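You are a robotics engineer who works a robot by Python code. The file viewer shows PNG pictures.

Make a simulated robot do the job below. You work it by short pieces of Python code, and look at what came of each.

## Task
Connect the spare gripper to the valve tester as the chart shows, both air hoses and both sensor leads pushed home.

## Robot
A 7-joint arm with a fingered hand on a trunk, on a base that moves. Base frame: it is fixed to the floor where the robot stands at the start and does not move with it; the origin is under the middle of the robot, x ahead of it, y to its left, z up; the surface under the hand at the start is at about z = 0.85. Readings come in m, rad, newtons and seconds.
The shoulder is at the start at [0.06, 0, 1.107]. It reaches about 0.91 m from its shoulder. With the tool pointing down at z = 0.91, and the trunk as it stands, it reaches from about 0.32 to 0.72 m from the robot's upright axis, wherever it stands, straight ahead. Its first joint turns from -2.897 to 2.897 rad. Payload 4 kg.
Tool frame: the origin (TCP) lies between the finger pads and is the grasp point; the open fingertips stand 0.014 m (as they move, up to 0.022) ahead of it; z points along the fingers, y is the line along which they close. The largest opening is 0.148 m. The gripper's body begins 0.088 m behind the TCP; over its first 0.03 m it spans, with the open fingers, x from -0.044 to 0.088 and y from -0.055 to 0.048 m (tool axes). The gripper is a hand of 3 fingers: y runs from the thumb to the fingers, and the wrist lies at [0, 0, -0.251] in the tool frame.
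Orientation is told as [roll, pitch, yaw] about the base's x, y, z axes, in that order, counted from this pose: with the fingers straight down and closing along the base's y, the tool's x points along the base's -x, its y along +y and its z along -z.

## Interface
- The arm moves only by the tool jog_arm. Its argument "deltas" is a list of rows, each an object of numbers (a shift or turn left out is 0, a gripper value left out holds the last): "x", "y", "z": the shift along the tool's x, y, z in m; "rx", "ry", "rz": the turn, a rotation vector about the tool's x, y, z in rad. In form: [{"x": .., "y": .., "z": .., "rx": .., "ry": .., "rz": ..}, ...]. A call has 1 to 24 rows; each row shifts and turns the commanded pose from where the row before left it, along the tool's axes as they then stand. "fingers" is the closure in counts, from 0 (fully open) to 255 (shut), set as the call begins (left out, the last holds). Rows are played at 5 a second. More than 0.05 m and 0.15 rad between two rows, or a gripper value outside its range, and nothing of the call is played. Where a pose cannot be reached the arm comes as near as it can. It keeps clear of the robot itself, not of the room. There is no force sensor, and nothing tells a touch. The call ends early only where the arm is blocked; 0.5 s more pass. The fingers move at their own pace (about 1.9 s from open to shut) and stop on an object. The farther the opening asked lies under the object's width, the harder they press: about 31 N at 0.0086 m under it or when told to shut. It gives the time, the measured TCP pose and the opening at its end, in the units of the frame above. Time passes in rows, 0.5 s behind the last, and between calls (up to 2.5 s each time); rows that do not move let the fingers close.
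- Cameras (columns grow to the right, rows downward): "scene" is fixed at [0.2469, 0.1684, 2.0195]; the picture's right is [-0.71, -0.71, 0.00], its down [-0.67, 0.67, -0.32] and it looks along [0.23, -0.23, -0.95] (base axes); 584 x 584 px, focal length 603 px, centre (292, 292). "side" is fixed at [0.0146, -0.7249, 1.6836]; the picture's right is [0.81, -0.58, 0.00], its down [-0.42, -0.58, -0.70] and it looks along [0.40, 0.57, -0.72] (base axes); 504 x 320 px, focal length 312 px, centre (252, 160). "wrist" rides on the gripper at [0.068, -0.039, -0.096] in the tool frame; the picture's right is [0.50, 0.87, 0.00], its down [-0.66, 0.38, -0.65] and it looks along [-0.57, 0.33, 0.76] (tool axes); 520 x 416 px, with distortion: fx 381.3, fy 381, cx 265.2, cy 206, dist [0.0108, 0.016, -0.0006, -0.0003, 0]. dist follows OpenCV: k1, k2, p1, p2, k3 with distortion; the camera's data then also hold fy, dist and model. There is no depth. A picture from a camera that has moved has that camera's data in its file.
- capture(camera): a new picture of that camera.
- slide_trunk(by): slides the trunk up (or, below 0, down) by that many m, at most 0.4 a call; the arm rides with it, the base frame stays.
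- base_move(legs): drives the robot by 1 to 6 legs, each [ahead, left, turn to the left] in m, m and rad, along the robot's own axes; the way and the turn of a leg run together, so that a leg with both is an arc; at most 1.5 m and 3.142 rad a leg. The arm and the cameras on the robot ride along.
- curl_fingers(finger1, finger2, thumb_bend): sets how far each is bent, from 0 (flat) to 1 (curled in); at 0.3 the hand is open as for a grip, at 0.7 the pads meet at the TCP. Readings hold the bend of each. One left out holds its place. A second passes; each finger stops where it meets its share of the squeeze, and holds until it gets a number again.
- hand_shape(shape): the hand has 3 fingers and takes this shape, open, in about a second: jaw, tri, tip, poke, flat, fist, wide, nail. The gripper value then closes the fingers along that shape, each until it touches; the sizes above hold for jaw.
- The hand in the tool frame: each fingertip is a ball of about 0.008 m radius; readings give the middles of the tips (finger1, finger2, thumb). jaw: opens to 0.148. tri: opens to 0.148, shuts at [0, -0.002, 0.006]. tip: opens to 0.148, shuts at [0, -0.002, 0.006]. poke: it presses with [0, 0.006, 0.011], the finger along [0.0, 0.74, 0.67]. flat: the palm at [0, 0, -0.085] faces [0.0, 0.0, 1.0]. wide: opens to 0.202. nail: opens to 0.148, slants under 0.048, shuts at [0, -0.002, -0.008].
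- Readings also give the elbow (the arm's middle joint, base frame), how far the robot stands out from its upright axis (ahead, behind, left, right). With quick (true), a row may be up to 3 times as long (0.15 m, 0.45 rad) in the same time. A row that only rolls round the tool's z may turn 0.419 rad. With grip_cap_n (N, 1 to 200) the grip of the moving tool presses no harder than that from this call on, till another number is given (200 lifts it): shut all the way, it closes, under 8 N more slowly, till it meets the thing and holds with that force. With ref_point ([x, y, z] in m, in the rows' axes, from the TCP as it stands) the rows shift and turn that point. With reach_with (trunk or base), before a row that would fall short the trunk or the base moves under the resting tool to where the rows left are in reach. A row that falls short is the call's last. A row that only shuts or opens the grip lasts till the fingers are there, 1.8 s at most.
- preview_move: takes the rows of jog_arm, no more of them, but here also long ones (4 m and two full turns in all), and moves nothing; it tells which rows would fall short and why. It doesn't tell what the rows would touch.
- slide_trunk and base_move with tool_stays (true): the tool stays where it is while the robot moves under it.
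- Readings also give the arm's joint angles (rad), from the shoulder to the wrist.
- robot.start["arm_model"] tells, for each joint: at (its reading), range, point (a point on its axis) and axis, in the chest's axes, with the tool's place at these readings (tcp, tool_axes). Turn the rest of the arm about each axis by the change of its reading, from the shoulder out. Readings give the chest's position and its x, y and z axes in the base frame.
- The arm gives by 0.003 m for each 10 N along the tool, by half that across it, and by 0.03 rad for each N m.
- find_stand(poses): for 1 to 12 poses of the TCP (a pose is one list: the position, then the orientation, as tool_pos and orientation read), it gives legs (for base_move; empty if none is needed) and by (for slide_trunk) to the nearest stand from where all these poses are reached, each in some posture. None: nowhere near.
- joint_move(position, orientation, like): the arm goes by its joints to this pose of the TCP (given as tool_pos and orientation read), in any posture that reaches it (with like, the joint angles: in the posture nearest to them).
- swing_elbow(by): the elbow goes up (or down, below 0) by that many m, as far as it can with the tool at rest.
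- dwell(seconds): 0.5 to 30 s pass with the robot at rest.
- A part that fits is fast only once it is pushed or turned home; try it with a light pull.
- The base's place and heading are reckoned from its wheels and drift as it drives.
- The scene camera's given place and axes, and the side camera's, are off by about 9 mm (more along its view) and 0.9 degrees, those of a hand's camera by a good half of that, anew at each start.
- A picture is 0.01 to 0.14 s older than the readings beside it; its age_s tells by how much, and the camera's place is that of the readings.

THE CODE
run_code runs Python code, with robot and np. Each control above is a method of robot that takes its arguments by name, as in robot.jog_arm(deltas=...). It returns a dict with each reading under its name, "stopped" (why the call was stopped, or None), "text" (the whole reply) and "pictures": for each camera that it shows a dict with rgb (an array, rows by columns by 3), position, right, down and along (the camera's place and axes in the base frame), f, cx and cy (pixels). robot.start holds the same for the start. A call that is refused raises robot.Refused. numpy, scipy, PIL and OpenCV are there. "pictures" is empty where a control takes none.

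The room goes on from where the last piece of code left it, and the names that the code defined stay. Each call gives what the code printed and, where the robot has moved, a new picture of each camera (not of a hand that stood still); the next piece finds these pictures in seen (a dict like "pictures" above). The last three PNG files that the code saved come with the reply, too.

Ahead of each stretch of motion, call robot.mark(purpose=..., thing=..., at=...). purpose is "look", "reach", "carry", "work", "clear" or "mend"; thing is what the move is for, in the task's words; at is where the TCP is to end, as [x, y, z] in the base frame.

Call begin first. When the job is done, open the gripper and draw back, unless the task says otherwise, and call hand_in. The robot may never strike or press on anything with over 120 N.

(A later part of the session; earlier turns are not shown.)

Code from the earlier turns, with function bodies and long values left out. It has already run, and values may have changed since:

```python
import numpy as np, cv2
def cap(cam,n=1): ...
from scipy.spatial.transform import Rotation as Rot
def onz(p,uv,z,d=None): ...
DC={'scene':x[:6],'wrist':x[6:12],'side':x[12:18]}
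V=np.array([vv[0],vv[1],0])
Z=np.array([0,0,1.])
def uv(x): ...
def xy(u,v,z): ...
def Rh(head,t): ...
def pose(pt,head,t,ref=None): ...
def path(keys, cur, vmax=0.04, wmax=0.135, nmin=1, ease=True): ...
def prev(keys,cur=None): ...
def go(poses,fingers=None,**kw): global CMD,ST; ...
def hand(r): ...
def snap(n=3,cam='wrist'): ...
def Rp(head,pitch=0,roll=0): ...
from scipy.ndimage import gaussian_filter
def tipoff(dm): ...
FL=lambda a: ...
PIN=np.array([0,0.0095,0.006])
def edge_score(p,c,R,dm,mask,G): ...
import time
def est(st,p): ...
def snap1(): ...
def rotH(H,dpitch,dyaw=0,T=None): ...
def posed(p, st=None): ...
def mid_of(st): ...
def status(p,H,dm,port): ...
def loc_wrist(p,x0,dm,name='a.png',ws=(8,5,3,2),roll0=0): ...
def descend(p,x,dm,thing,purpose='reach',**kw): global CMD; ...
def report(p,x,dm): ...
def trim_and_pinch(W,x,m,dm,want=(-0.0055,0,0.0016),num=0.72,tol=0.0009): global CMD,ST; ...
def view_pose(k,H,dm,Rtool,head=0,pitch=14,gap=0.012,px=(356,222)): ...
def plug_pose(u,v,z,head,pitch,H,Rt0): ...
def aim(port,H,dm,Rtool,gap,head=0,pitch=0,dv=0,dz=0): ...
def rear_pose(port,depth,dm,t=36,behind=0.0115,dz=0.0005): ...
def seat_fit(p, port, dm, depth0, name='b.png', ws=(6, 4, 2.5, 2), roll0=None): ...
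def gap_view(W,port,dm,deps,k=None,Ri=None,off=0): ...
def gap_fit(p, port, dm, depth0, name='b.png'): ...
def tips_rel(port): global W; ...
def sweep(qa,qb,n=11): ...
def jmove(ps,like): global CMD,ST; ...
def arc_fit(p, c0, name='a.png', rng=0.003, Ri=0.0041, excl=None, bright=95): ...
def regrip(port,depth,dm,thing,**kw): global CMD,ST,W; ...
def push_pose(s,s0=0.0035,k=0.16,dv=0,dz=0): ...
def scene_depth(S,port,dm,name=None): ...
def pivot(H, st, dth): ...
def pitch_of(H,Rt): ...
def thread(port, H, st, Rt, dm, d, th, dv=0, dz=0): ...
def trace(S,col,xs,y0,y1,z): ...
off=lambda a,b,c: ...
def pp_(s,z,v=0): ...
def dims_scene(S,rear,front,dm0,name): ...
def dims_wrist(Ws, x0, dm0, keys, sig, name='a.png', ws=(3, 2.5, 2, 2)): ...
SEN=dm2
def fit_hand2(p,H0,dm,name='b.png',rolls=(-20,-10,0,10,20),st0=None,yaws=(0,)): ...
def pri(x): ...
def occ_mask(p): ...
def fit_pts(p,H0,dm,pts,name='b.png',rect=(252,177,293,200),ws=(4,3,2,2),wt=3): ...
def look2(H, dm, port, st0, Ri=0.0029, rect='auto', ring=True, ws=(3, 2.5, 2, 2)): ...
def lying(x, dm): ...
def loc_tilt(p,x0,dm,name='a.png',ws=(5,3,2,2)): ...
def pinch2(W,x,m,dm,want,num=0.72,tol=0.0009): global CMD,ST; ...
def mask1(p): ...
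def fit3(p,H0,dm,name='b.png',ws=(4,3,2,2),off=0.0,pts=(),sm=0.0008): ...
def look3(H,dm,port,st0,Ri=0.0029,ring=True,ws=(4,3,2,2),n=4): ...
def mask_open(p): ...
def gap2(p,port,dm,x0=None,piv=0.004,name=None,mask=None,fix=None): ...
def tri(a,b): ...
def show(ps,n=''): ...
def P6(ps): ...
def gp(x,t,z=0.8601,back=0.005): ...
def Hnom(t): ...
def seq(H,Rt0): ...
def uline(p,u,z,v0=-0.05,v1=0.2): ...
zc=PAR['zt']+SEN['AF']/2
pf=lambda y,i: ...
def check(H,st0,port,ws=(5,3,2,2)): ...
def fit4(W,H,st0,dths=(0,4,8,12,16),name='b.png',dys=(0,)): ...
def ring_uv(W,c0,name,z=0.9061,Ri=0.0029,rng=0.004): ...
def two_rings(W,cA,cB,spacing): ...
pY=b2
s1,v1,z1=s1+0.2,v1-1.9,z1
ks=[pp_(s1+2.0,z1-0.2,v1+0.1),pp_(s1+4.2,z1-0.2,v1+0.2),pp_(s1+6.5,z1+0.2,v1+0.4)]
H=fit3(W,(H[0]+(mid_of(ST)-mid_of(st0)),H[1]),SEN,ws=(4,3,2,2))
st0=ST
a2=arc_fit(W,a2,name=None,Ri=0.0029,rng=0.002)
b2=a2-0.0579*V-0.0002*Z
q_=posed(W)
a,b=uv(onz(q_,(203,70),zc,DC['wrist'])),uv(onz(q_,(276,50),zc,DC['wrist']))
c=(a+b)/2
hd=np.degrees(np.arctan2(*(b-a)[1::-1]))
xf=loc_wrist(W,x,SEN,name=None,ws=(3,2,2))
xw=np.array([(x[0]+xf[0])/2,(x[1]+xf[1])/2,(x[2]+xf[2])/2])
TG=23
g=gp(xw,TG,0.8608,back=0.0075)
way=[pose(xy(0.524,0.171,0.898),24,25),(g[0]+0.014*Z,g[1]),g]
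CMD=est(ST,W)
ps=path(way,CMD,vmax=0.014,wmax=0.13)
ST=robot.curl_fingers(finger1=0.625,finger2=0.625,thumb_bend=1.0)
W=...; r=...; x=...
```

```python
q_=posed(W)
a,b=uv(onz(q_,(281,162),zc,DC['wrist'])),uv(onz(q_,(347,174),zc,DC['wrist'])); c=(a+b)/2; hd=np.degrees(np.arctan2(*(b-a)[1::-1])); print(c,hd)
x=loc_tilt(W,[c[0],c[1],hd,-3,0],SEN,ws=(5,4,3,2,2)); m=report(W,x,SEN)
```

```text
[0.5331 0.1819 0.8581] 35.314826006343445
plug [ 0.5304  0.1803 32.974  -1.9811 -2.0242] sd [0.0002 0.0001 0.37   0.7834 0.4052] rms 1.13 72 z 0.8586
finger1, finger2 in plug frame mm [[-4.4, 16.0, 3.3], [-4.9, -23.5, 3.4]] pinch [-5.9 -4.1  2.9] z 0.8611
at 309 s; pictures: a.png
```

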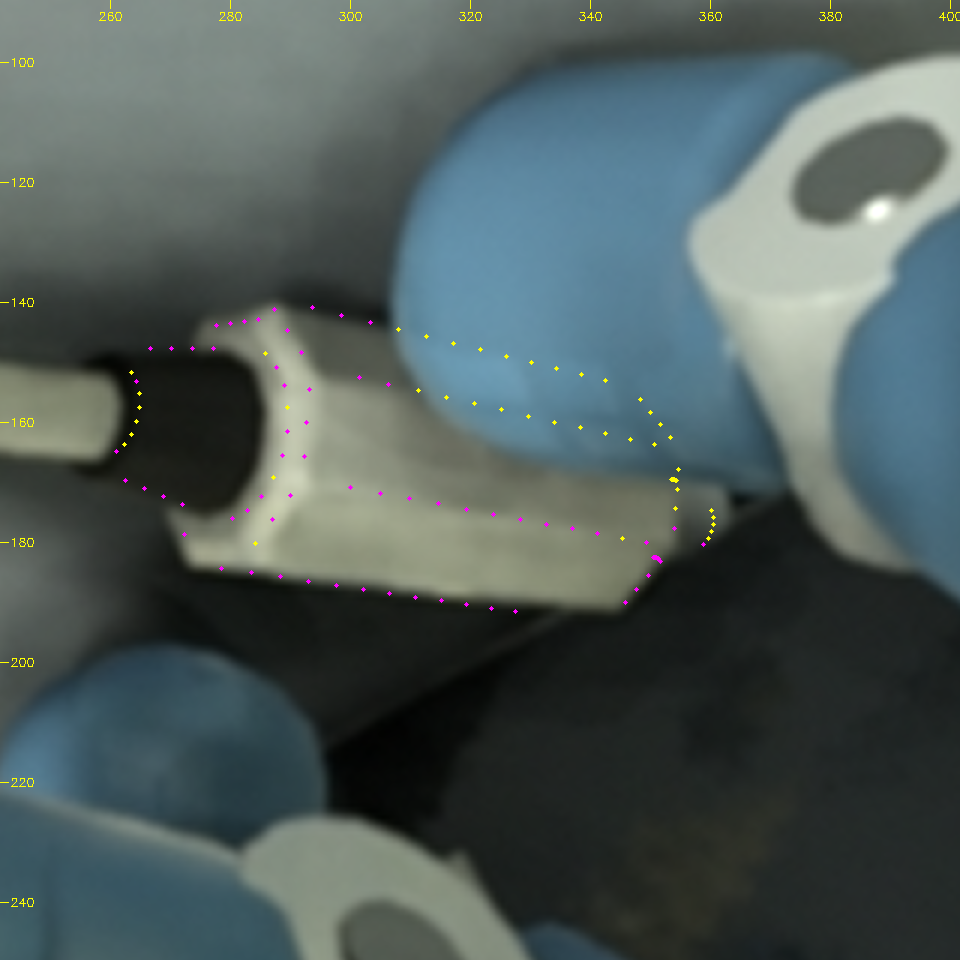

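```python
x0=x.copy(); x0[:2]-=0.001*np.array([np.cos(np.radians(x[2])),np.sin(np.radians(x[2]))]); x0[2]+=2; x0[4]=0
x=loc_tilt(W,x0,SEN,ws=(4,3,2,2),name=None); m=report(W,x,SEN)
CMD=est(ST,W); d=np.array([-0.0045,-0.0004,0.0026])-m; print(d)
Rn=Rh(x[2]-1,23); pin=CMD[0]+CMD[1]@PIN+Rp(x[2])@d
r=go(path([(pin-Rn@PIN,Rn)],CMD,vmax=0.003))
W=snap(3); x=loc_tilt(W,x,SEN,ws=(6,4,2,2),name='a.png'); m=report(W,x,SEN)
if abs(m[1])<0.0014 and 0.0019<m[2]<0.0035:
    ST=robot.curl_fingers(finger1=0.72,finger2=0.72); hand(ST)
    W=snap(4); pt,Rt=est(ST,W); c,R,_=lying(x,SEN); st0=ST
    H=fit4(W,(Rt.T@(c-pt)+[0,-0.003,0],Rt.T@R),ST,dths=(-2,0,2)); T=np.array(ST['fingertips']); print('tip distance',np.linalg.norm(T[0]-T[1])); status(W,H,SEN,pY); print(uv(pt),uv(CMD[0]),'tips z',(pt+T[:2]@Rt.T)[:,2])
```

```text
plug [ 0.5305  0.18   35.8349 -1.81    0.3011] sd [0.0001 0.0001 0.3375 0.6622 0.3336] rms 0.75 82 z 0.8582
finger1, finger2 in plug frame mm [[-3.6, 16.5, 3.3], [-6.1, -22.9, 3.4]] pinch [-6.1 -3.4  2.9] z 0.8611
[ 0.0016  0.003  -0.0003]
t 309.3 stopped None tcp [0.5188 0.17   0.8631] err mm [ 0.8 -0.7  0.6] rot [-0.0002 -0.0033 -0.0033] q [0.728, 0.435, 1.122, 1.93, -0.644, 0.681, 0.44]
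plug [ 0.5311  0.1797 36.2084 -0.5381  0.1114] sd [0.0001 0.     0.1977 0.6622 0.1845] rms 0.81 96 z 0.8582
finger1, finger2 in plug frame mm [[-2.9, 19.9, 3.4], [-4.8, -19.5, 3.7]] pinch [-5.1 -0.1  3.1] z 0.8612
width 0.0382 bend [0.66, 0.67, 1.0] tips [[0.013, 0.005, 0.0079], [-0.0112, 0.0047, 0.0062], [0.0001, 0.0283, -0.0376]]
rms 0.70 91 sd [0.3  0.19 0.25] [0.7 0.4 0.3] tips in plug frame [[-5.9, 12.4, 2.0], [-6.2, -11.8, 3.8]]
tip distance 0.024261492122291242
tip - port mm (u,v,z) [-13.1  24.5 -47.1] plug head 33.0 pitch 0.1 hand head 34.7 tilt 23.4
[0.518  0.1709 0.8657] [0.518  0.1707 0.8625] tips z [0.8605 0.8619]
at 310 s; pictures: scene, wrist, side, a.png, b.png
```

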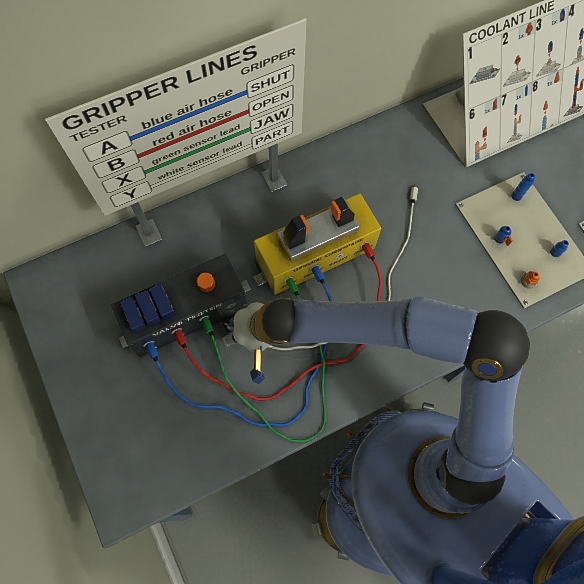

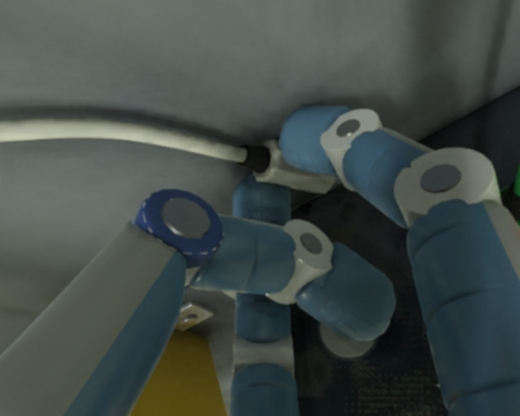

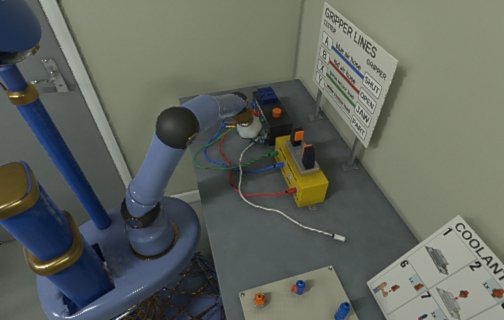

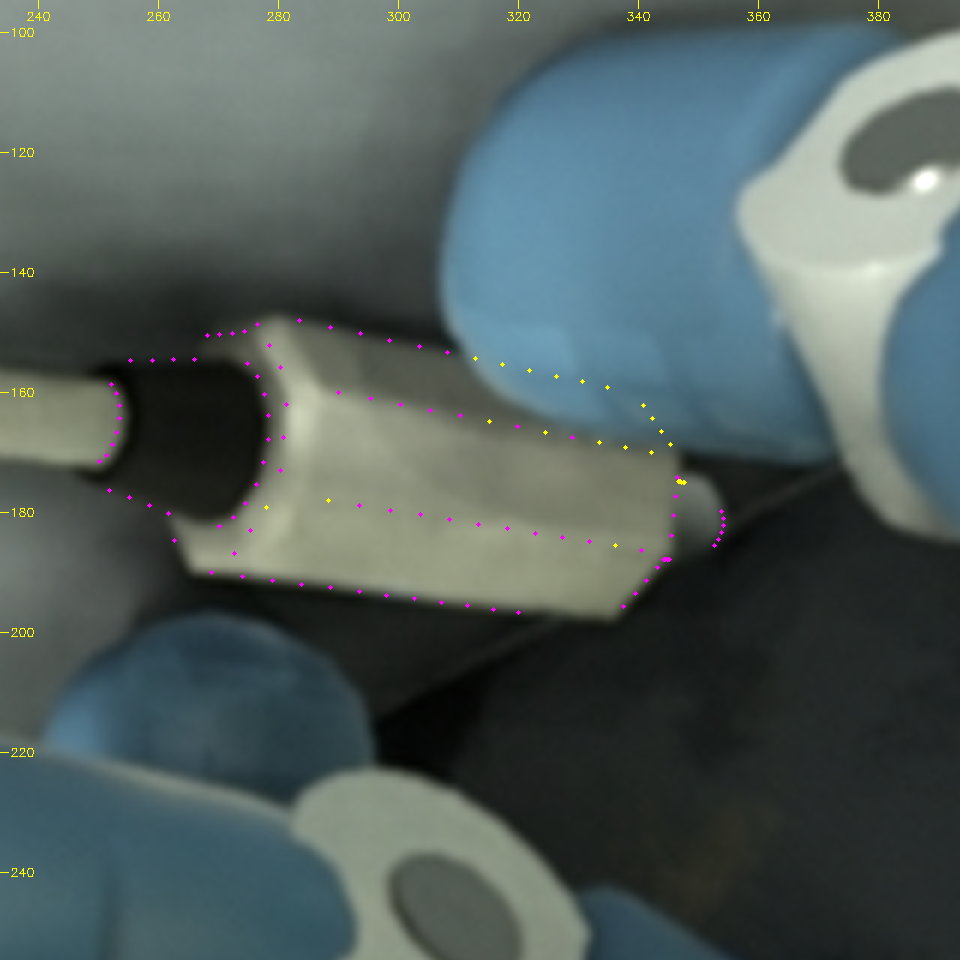

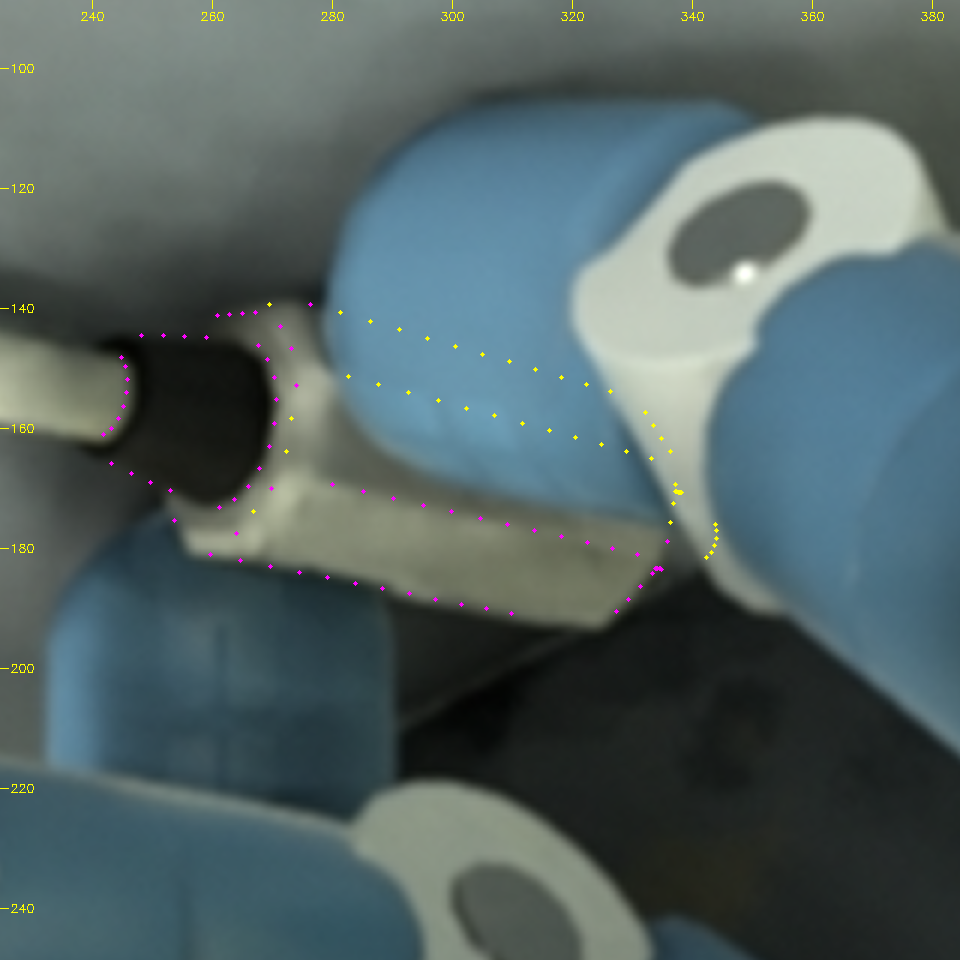

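```python
robot.mark(purpose='work',thing='seat the white plug deeper in the pinch',at=FL(CMD[0]-0.0045*Z))
st0=ST
r=go([(CMD[0]-0.0025*Z,CMD[1]),(CMD[0]-0.0045*Z,CMD[1]),(CMD[0]-0.0045*Z,CMD[1])]); hand(r)
W=snap(4); H=fit4(W,(H[0]+np.array([0,0,-0.0007]),H[1]),st0,dths=(-2,0,2)); pt,Rt=est(ST,W); T=np.array(ST['fingertips']); print('tip distance',np.linalg.norm(T[0]-T[1])); status(W,H,SEN,pY); print(uv(pt),uv(CMD[0]),'tips z',(pt+T[:2]@Rt.T)[:,2],'plug z',(pt+Rt@H[0])[2])
```

```text
t 311.4 stopped None tcp [0.5171 0.1711 0.8647] err mm [-0.9  0.4  6.7] rot [ 0.0061 -0.0123 -0.0033] q [0.733, 0.428, 1.124, 1.936, -0.644, 0.67, 0.44]
width 0.0382 bend [0.66, 0.67, 1.0] tips [[0.0131, 0.0061, 0.0091], [-0.0119, 0.0058, 0.0063], [0.0001, 0.0277, -0.0388]]
rms 0.75 98 sd [0.3  0.18 0.25] [0.7 0.4 0.3] tips in plug frame [[-5.8, 12.7, 1.6], [-6.5, -12.3, 4.4]]
tip distance 0.025158100087248243
tip - port mm (u,v,z) [-12.1  24.7 -47.6] plug head 32.9 pitch 0.1 hand head 34.7 tilt 23.7
[0.5176 0.1705 0.8654] [0.518  0.1707 0.858 ] tips z [0.8595 0.862 ] plug z 0.8578122160405501
at 311 s; pictures: scene, wrist, side, b.png
```

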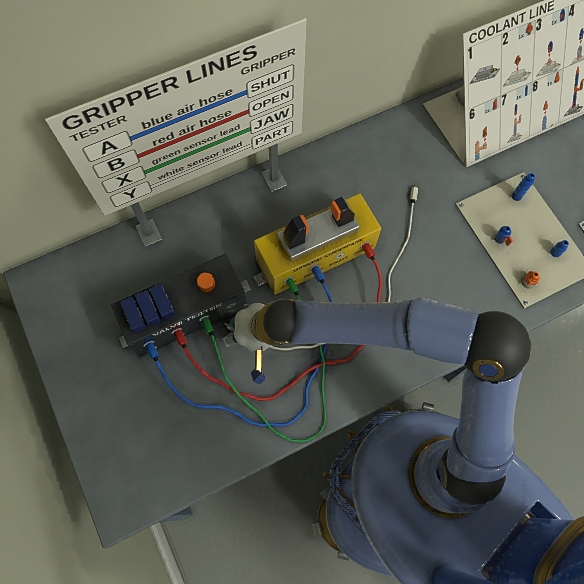

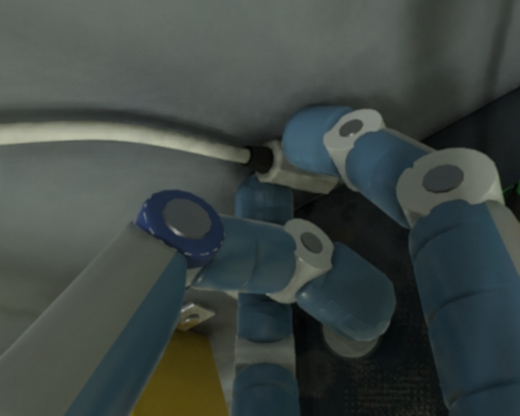

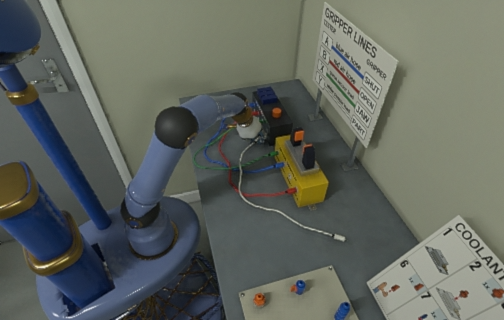

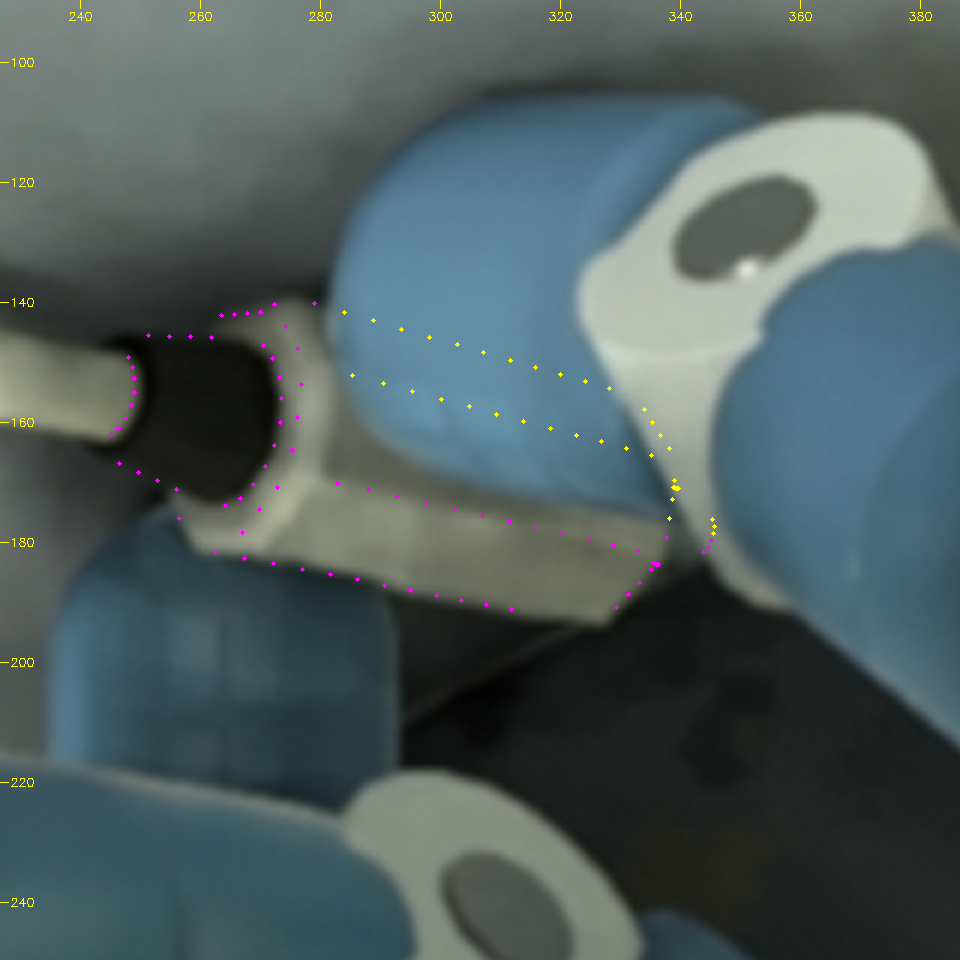

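```python
st0=ST; f=Rp(33)[:,0]; Rr=Rot.from_rotvec(f*np.radians(6)).as_matrix(); piv=CMD[0]+CMD[1]@np.array(ST['fingertips'][0])
k=(piv+Rr@(CMD[0]-piv)+0.0008*Z,Rr@CMD[1]); print(uv(k[0]-CMD[0]))
robot.mark(purpose='work',thing='seat the white plug deeper in the pinch',at=FL(k[0]))
Hw=(pt+Rt@H[0],Rt@H[1])
r=go(path([k],CMD,wmax=0.04)); hand(r)
W=snap(4); pt,Rt=est(ST,W); H=fit4(W,(Rt.T@(Hw[0]-pt),Rt.T@Hw[1]),ST,dths=(-2,0,2)); T=np.array(ST['fingertips']); print('tip distance',np.linalg.norm(T[0]-T[1])); status(W,H,SEN,pY); print(uv(pt),uv(CMD[0]),'tips z',(pt+T[:2]@Rt.T)[:,2],'plug z',(pt+Rt@H[0])[2],'plug roll',np.degrees(np.arcsin((Rt@H[1])[2,1])))
```

```text
[ 0.0003 -0.0005 -0.0006]
t 312.4 stopped None tcp [0.5188 0.1683 0.8647] err mm [ 0.5 -1.9  7.3] rot [-0.0038 -0.0186 -0.0067] q [0.824, 0.476, 1.187, 1.93, -0.571, 0.656, 0.363]
width 0.0394 bend [0.65, 0.68, 1.0] tips [[0.0152, 0.004, 0.0088], [-0.0109, 0.0051, 0.007], [0.0001, 0.0277, -0.0388]]
rms 0.69 88 sd [0.27 0.15 0.25] [0.7 0.4 0.3] tips in plug frame [[-6.2, 13.0, 2.4], [-6.2, -13.2, 1.5]]
tip distance 0.026185110272824896
tip - port mm (u,v,z) [-13.6  24.6 -47. ] plug head 35.4 pitch 0.2 hand head 32.3 tilt 23.8
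[0.519  0.1681 0.8654] [0.5183 0.1703 0.8574] tips z [0.8604 0.8601] plug z 0.8583583585313064 plug roll -1.3314162248256025
at 312 s; pictures: scene, wrist, side, b.png
```

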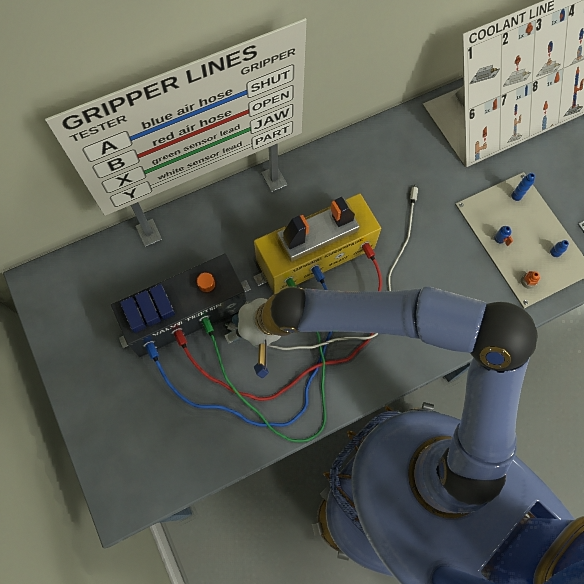

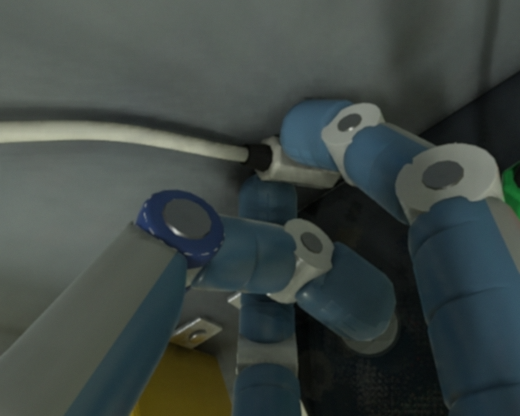

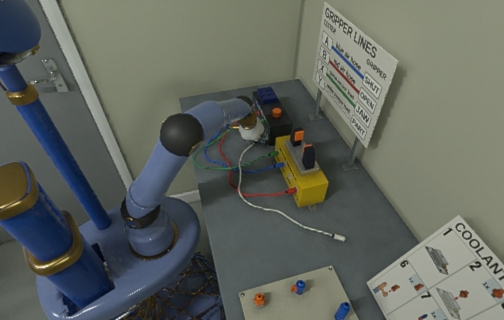

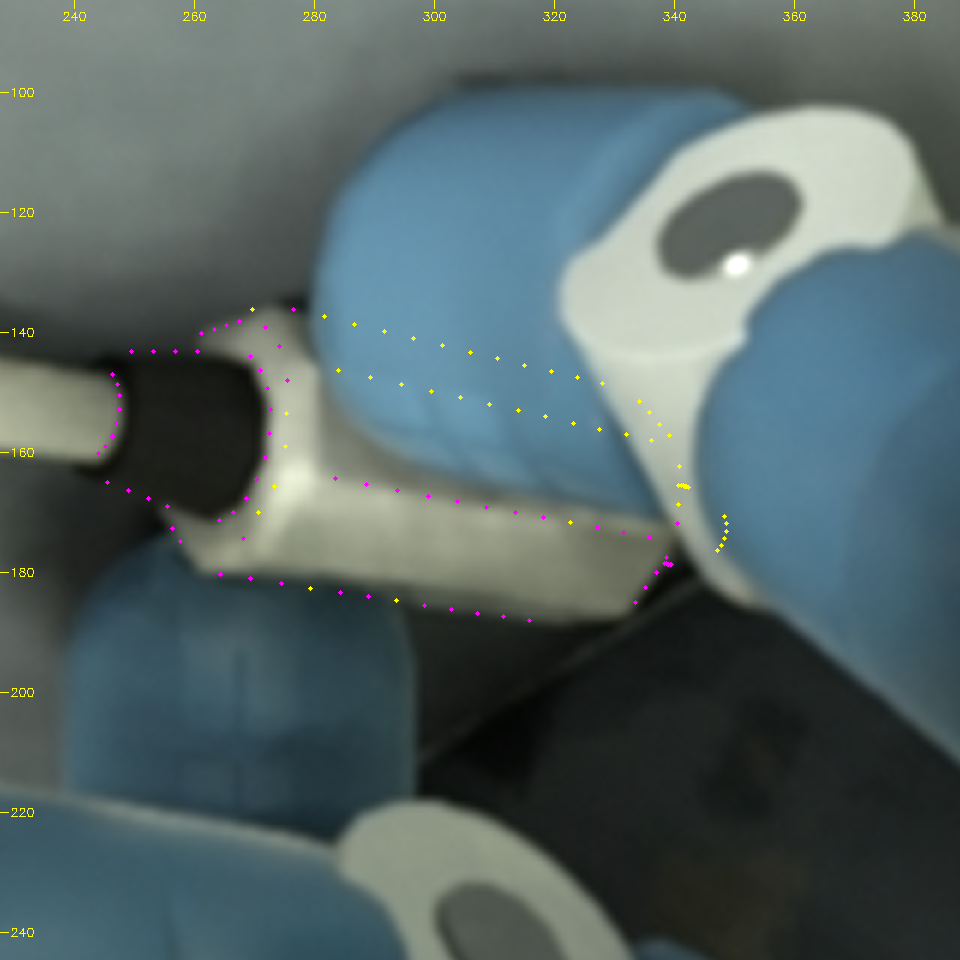

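```python
import inspect
print(SEN,PIN)
W=snap(3); print(uv(est(ST,W)[0]),uv(CMD[0]))
H1=fit3(W,H,SEN,ws=(2,2)); status(W,H1,SEN,pY)
from PIL import Image
Image.fromarray(cap('scene',2)['rgb']).resize((1168,1168),Image.LANCZOS).save('a.png')
```

```text
{'L': np.float64(0.029619076113437934), 'AF': np.float64(0.01383021891500549), 'pl': np.float64(0.010223594157127716), 'pr': 0.0025, 'ch': 0.002, 'rt': 0.0017, 'bl': np.float64(0.0069896903027377), 'br': np.float64(0.004733866354428683), 'cr': np.float64(0.0022794845561548696), 'rc': np.float64(0.0001993201366905451), 'b0': np.float64(-0.0008558511140670315), 'AFr': np.float64(0.011846593652181932), 'b2': np.float64(0.0032559579486474387)} [0.     0.0095 0.006 ]
[0.519  0.1681 0.8654] [0.5183 0.1703 0.8574]
rms 0.61 87 sd [0.27 0.15 0.26] [0.7 0.4 0.3] tips in plug frame [[-6.1, 13.0, 2.4], [-6.2, -13.2, 1.5]]
tip - port mm (u,v,z) [-13.6  24.6 -47. ] plug head 35.4 pitch 0.2 hand head 32.3 tilt 23.8
at 312 s; pictures: b.png, a.png
```

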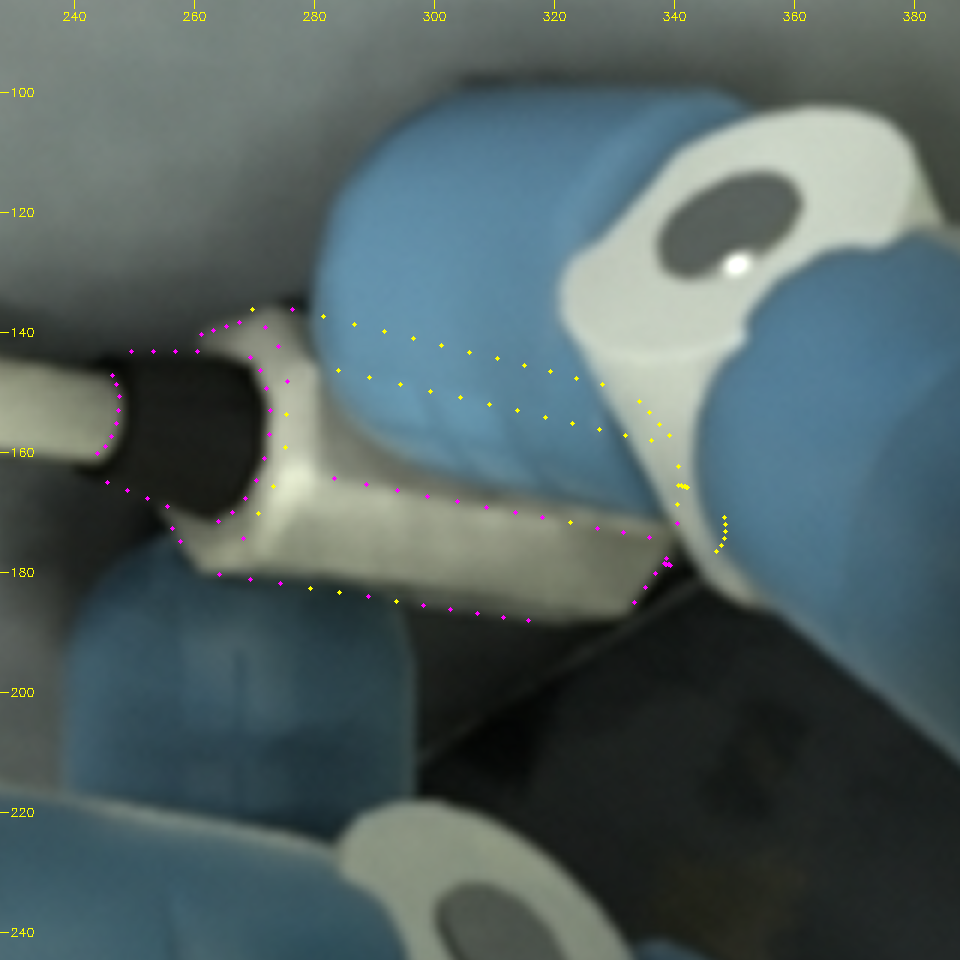

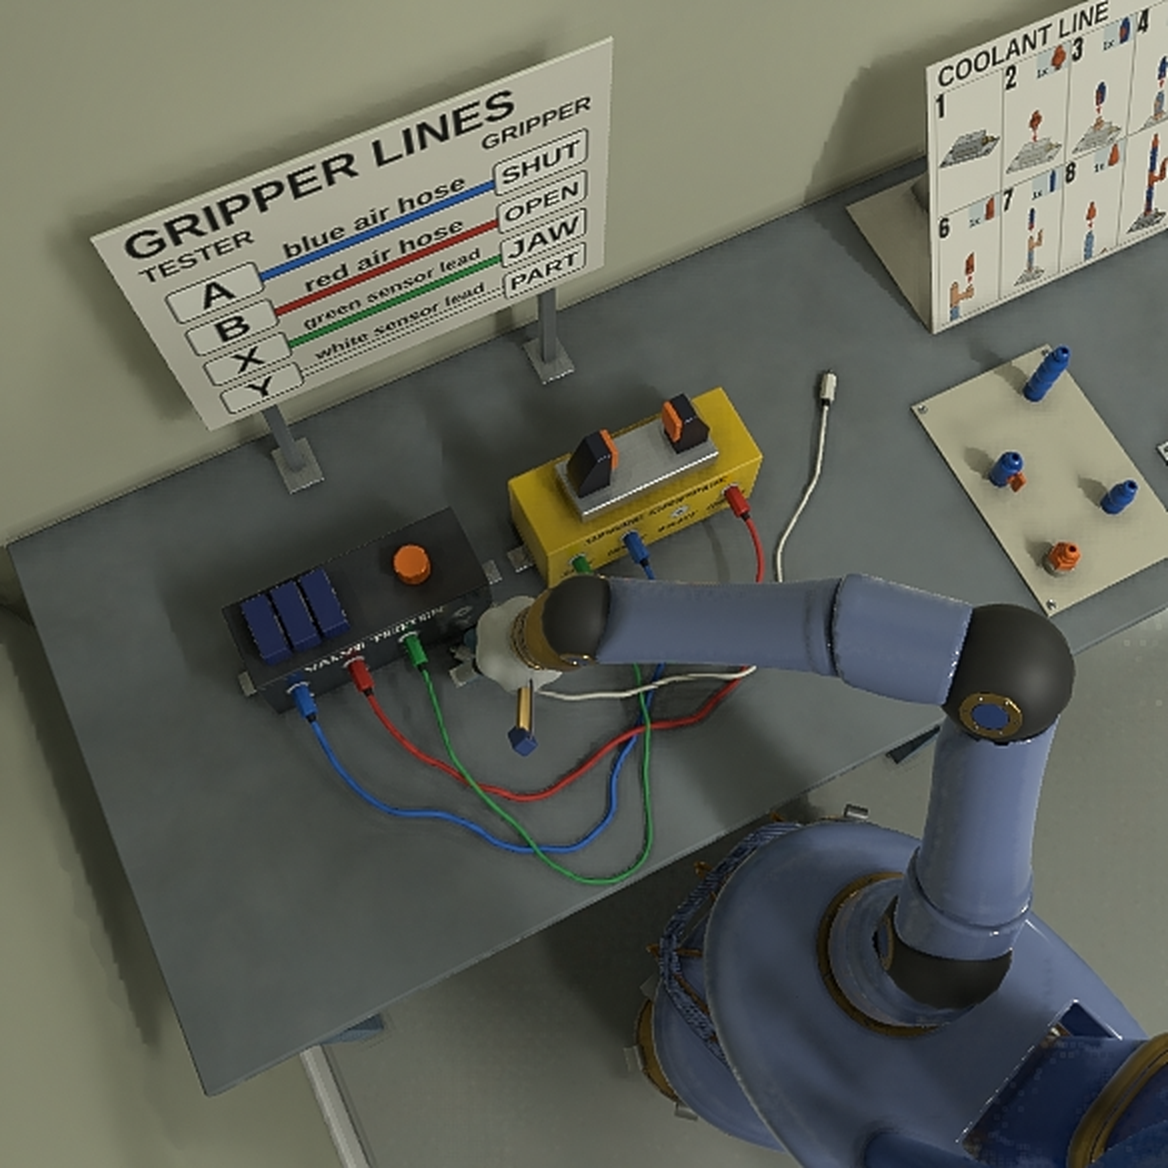

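```python
t0=time.time(); W=snap1(); t1=time.time(); H1=fit3(W,H,SEN,name=None,ws=(4,3,2)); t2=time.time(); H2=fit4(W,H,ST,name=None,dths=(0,6,12)); t3=time.time()
print(t1-t0,t2-t1,t3-t2)
print(uv(a2),uv(b2),uv(pY))
Image.fromarray(W['rgb']).resize((1040,832),Image.LANCZOS).save('a.png')
```

```text
rms 0.76 88 sd [0.28 0.15 0.26] [0.7 0.4 0.3] tips in plug frame [[-6.2, 13.0, 2.4], [-6.3, -13.1, 1.5]]
rms 0.77 89 sd [0.26 0.17 0.24] [0.7 0.5 0.4] tips in plug frame [[-6.2, 13.0, 2.3], [-7.6, -13.1, 2.9]]
0.6105136871337891 0.2831099033355713 3.4070961475372314
[0.5626 0.2254 0.9061] [0.5626 0.1675 0.9059] [0.5627 0.1679 0.9055]
at 312 s; pictures: a.png
```

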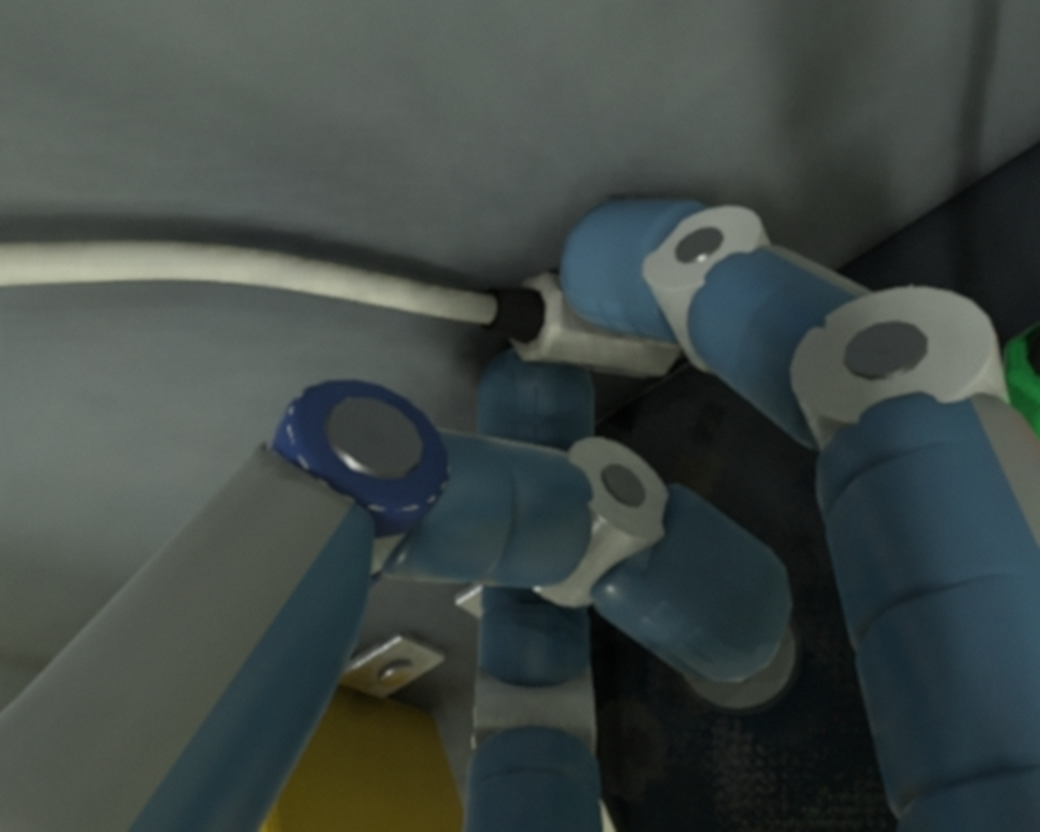

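```python
st0=ST; pt0,Rt0=est(ST,W); H=H1
kA=aim(pY,H,SEN,Rt0,0.003,-0.5,1.0,dv=0.0007,dz=0.0015)
first=[(CMD[0]+Z*0.005,CMD[1]),(CMD[0]+Z*0.012,CMD[1])]
keys=[plug_pose(0.524,0.176,0.882,30,2,H,Rt0),plug_pose(0.526,0.1705,0.903,10,2,H,Rt0),kA]
ks=first+path(keys,first[-1],vmax=0.014,wmax=0.13)
print(len(ks)); 
for k in ks:
    tip=k[0]+k[1]@(H[0]+H[1][:,0]*tipoff(SEN)); print(uv(k[0]),'tip',uv(tip))
prev(ks)
```

```text
9
[0.5183 0.1703 0.8624] tip [0.5481 0.1949 0.855 ]
[0.5183 0.1703 0.8694] tip [0.5481 0.1949 0.862 ]
[0.516  0.1688 0.8768] tip [0.5467 0.1925 0.8699]
[0.5133 0.1669 0.8891] tip [0.5458 0.1883 0.8833]
[0.5129 0.1663 0.8986] tip [0.5479 0.1834 0.8928]
[0.5128 0.166  0.9063] tip [0.5496 0.1784 0.9005]
[0.5135 0.1656 0.9109] tip [0.5517 0.1732 0.9049]
[0.5182 0.1661 0.913 ] tip [0.5568 0.17   0.9066]
[0.5209 0.1665 0.9135] tip [0.5597 0.1686 0.907 ]
at 312 s; pictures: scene, wrist, side
```

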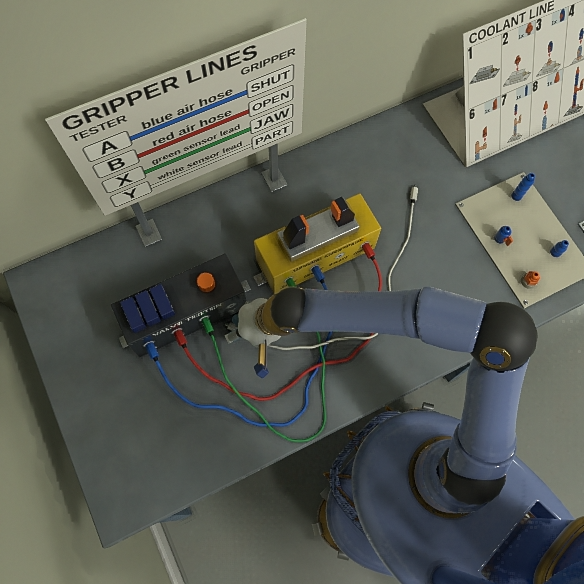

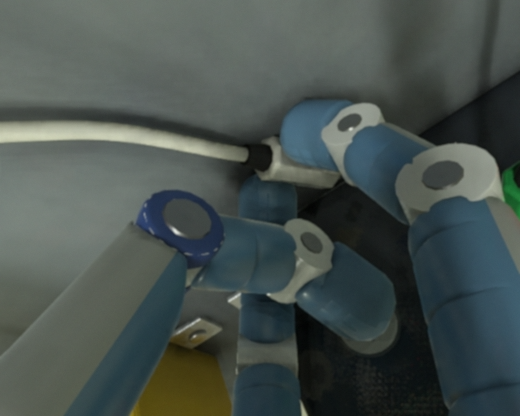

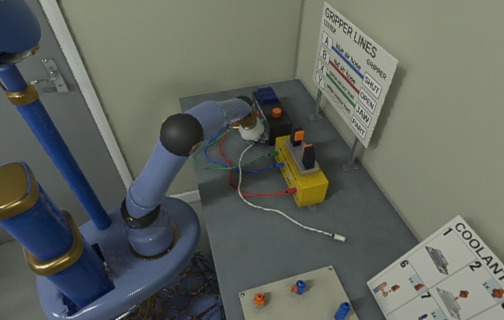

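```python
print(prev(ks)[:200])
robot.mark(purpose='carry',thing='white sensor lead',at=FL(kA[0]))
r=go(ks); hand(ST)
```

```text
every row is in reach
fingertips at the last pose, as now bent (base frame): [[0.558, 0.001, 0.909], [0.55, -0.023, 0.908], [0.553, -0.018, 0.96]]
t 314.5 stopped None tcp [0.5214 0.1655 0.9131] err mm [ 0.5 -1.  -0.4] rot [-0.0077 -0.0004 -0.0004] q [0.538, 0.288, 0.967, 1.845, -0.635, 0.833, 1.101]
width 0.0413 bend [0.66, 0.68, 1.0] tips [[0.0135, 0.0026, 0.0077], [-0.0106, 0.003, 0.0071], [-0.0002, 0.028, -0.0392]]
at 315 s; pictures: scene, wrist, side
```

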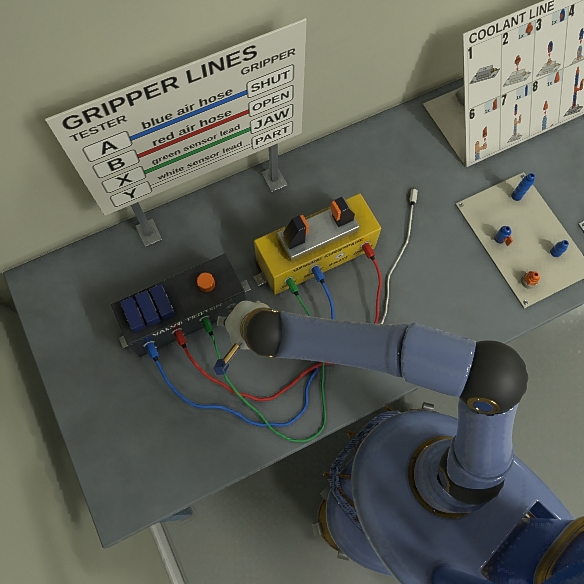

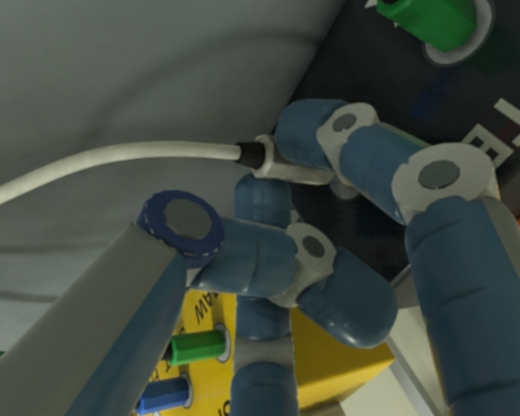

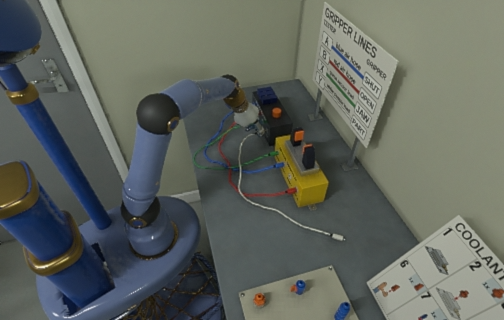

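```python
W=snap1(); print(W['r']['text'][:600])
H2=fit3(W,(H[0]+(mid_of(ST)-mid_of(st0))*0.8,H[1]),SEN,ws=(4,3,2,2))
try: a2n=arc_fit(W,a2,name='c.png',Ri=0.0029,rng=0.002)
except Exception as e: print(e)
status(W,H2,SEN,a2n-0.0579*V-0.0002*Z); print(st0['fingertips'])
```

```text
taken
rms 0.83 83 sd [0.31 0.16 0.28] [1.  0.6 0.4] tips in plug frame [[-5.8, 11.7, 3.7], [-5.2, -12.2, 0.7]]
ring [0.5626 0.2251 0.9062] shift mm [-0.3  0.2] sd [0.04 0.04] n 71 med 0.25
tip - port mm (u,v,z) [-4.7 -0.9 -0.3] plug head -2.5 pitch 0.5 hand head -3.5 tilt 24.5
[[0.0152, 0.004, 0.0088], [-0.0109, 0.0051, 0.007], [0.0001, 0.0277, -0.0388]]
at 315 s; pictures: b.png, c.png
```

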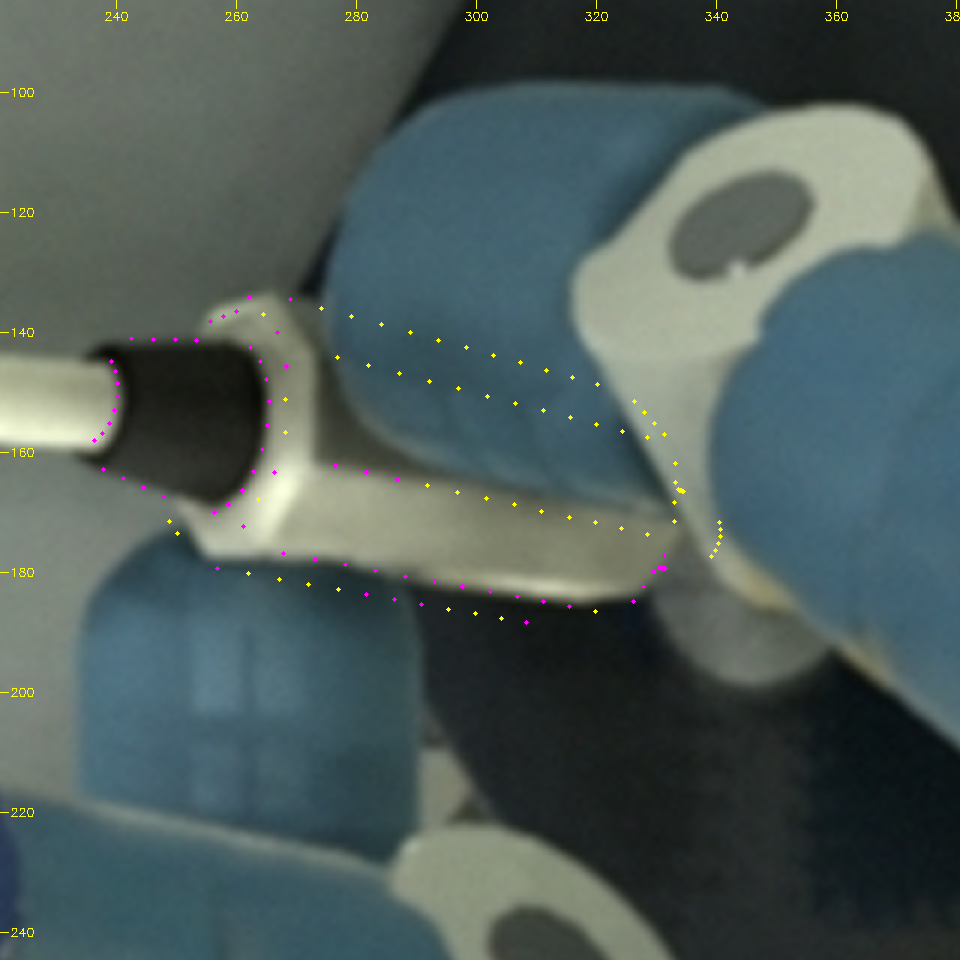

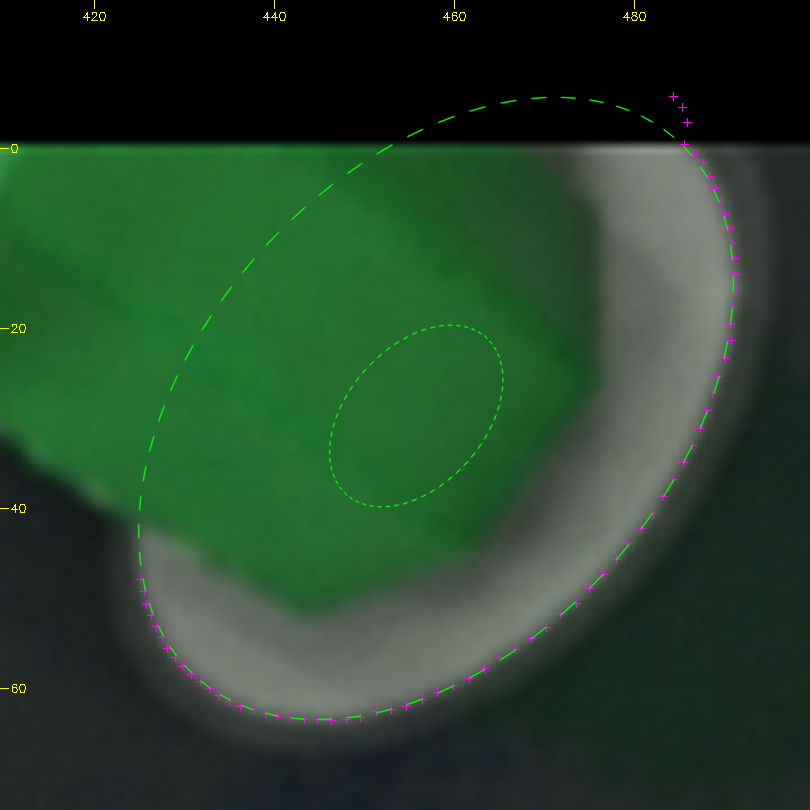

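```python
import io,contextlib
print(W['r'].get('t'),W['age_s'] if 'age_s' in W else None)
Wn=snap(3); print(np.abs(Wn['rgbf']-W['rgbf'])[120:200,230:340].mean())
W=Wn
def multi(W,H,st0,dths=(0,5,10),dro=(-12,0,12),dys=(-4,0,4),top=4):
    mk=mask1(W); g=gaussian_filter(W['rgbf'],(0.7,0.7,0)); G=(np.gradient(g,axis=1),np.gradient(g,axis=0)); res=[]
    Hs=(H[0]+(mid_of(W['st'])-mid_of(st0)),H[1]); m=mid_of(W['st'])
    for dth in dths:
        for ro in dro:
            for dy in dys:
                Hh=pivot(Hs,W['st'],dth); Rr=Rot.from_rotvec(Hh[1][:,2]*np.radians(dy)).as_matrix(); Hh=(m+Rr@(Hh[0]-m),Rr@Hh[1]@Rot.from_rotvec([np.radians(ro),0,0]).as_matrix())
                with contextlib.redirect_stdout(io.StringIO()): Hf=fit3(W,Hh,SEN,name=None,ws=(4,3,2))
                res.append((edge_score(W,Hf[0],Hf[1],SEN,mk,G),Hf))
    res.sort(key=lambda a:-a[0]); return res
res=multi(W,H,st0)
pYn=a2n-0.0579*V-0.0002*Z
T=np.array(ST['fingertips'])[:2]
for s,Hf in res[:14]:
    print('%.2f'%s,np.round((T-Hf[0])@Hf[1]*1e3,1).tolist(),end=' '); status(W,Hf,SEN,pYn)
H2=fit3(W,res[0][1],SEN,ws=(2,2))
```

```text
None 0.073
2.5753536
3.15 [[-6.0, 12.0, 3.9], [-7.5, -12.1, 3.1]] tip - port mm (u,v,z) [-3.4  1.7 -0.8] plug head 2.3 pitch 1.7 hand head -3.5 tilt 24.5
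3.14 [[-6.0, 12.0, 3.8], [-7.5, -12.1, 3.1]] tip - port mm (u,v,z) [-3.4  1.7 -0.7] plug head 2.3 pitch 2.0 hand head -3.5 tilt 24.5
3.14 [[-6.0, 11.9, 3.8], [-7.4, -12.1, 3.1]] tip - port mm (u,v,z) [-3.4  1.6 -0.8] plug head 2.1 pitch 1.7 hand head -3.5 tilt 24.5
3.11 [[-5.5, 11.8, 3.7], [-10.2, -11.8, 3.6]] tip - port mm (u,v,z) [-2.8  5.9  5.1] plug head 9.8 pitch 12.4 hand head -3.5 tilt 24.5
3.10 [[-5.8, 12.0, 3.7], [-9.2, -11.9, 3.4]] tip - port mm (u,v,z) [-2.7  4.1  3. ] plug head 6.6 pitch 8.4 hand head -3.5 tilt 24.5
3.09 [[-6.0, 12.1, 3.2], [-7.3, -12.0, 3.5]] tip - port mm (u,v,z) [-3.4  1.5 -0.8] plug head 1.8 pitch 1.4 hand head -3.5 tilt 24.5
3.06 [[-5.6, 12.1, 2.5], [-10.0, -11.5, 4.4]] tip - port mm (u,v,z) [-2.8  5.5  5.2] plug head 9.0 pitch 12.1 hand head -3.5 tilt 24.5
3.00 [[-5.6, 11.7, 3.3], [-9.0, -12.1, 2.3]] tip - port mm (u,v,z) [-3.2  4.1  5.6] plug head 6.6 pitch 11.9 hand head -3.5 tilt 24.5
2.95 [[-5.9, 11.9, 3.7], [-8.1, -12.1, 3.1]] tip - port mm (u,v,z) [-3.1  2.6  1.1] plug head 3.9 pitch 4.9 hand head -3.5 tilt 24.5
2.93 [[-5.5, 11.7, 3.3], [-8.6, -12.2, 1.7]] tip - port mm (u,v,z) [-3.4  3.7  5.7] plug head 5.9 pitch 11.7 hand head -3.5 tilt 24.5
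2.88 [[-5.4, 11.7, 3.1], [-8.5, -12.2, 2.2]] tip - port mm (u,v,z) [-3.5  3.7  5.4] plug head 5.8 pitch 11.3 hand head -3.5 tilt 24.5
2.84 [[-5.8, 11.7, 3.7], [-4.9, -12.2, 0.5]] tip - port mm (u,v,z) [-4.8 -1.2 -0.2] plug head -3.0 pitch 0.4 hand head -3.5 tilt 24.5
2.84 [[-5.8, 11.7, 3.8], [-5.2, -12.2, 0.7]] tip - port mm (u,v,z) [-4.6 -1.  -0.3] plug head -2.6 pitch 0.5 hand head -3.5 tilt 24.5
2.82 [[-5.8, 11.7, 3.8], [-5.2, -12.2, 0.5]] tip - port mm (u,v,z) [-4.6 -1.  -0.2] plug head -2.5 pitch 0.4 hand head -3.5 tilt 24.5
rms 0.84 74 sd [0.25 0.18 0.24] [1.  0.5 0.5] tips in plug frame [[-6.0, 11.9, 3.8], [-7.5, -12.1, 3.2]]
at 315 s; pictures: b.png
```

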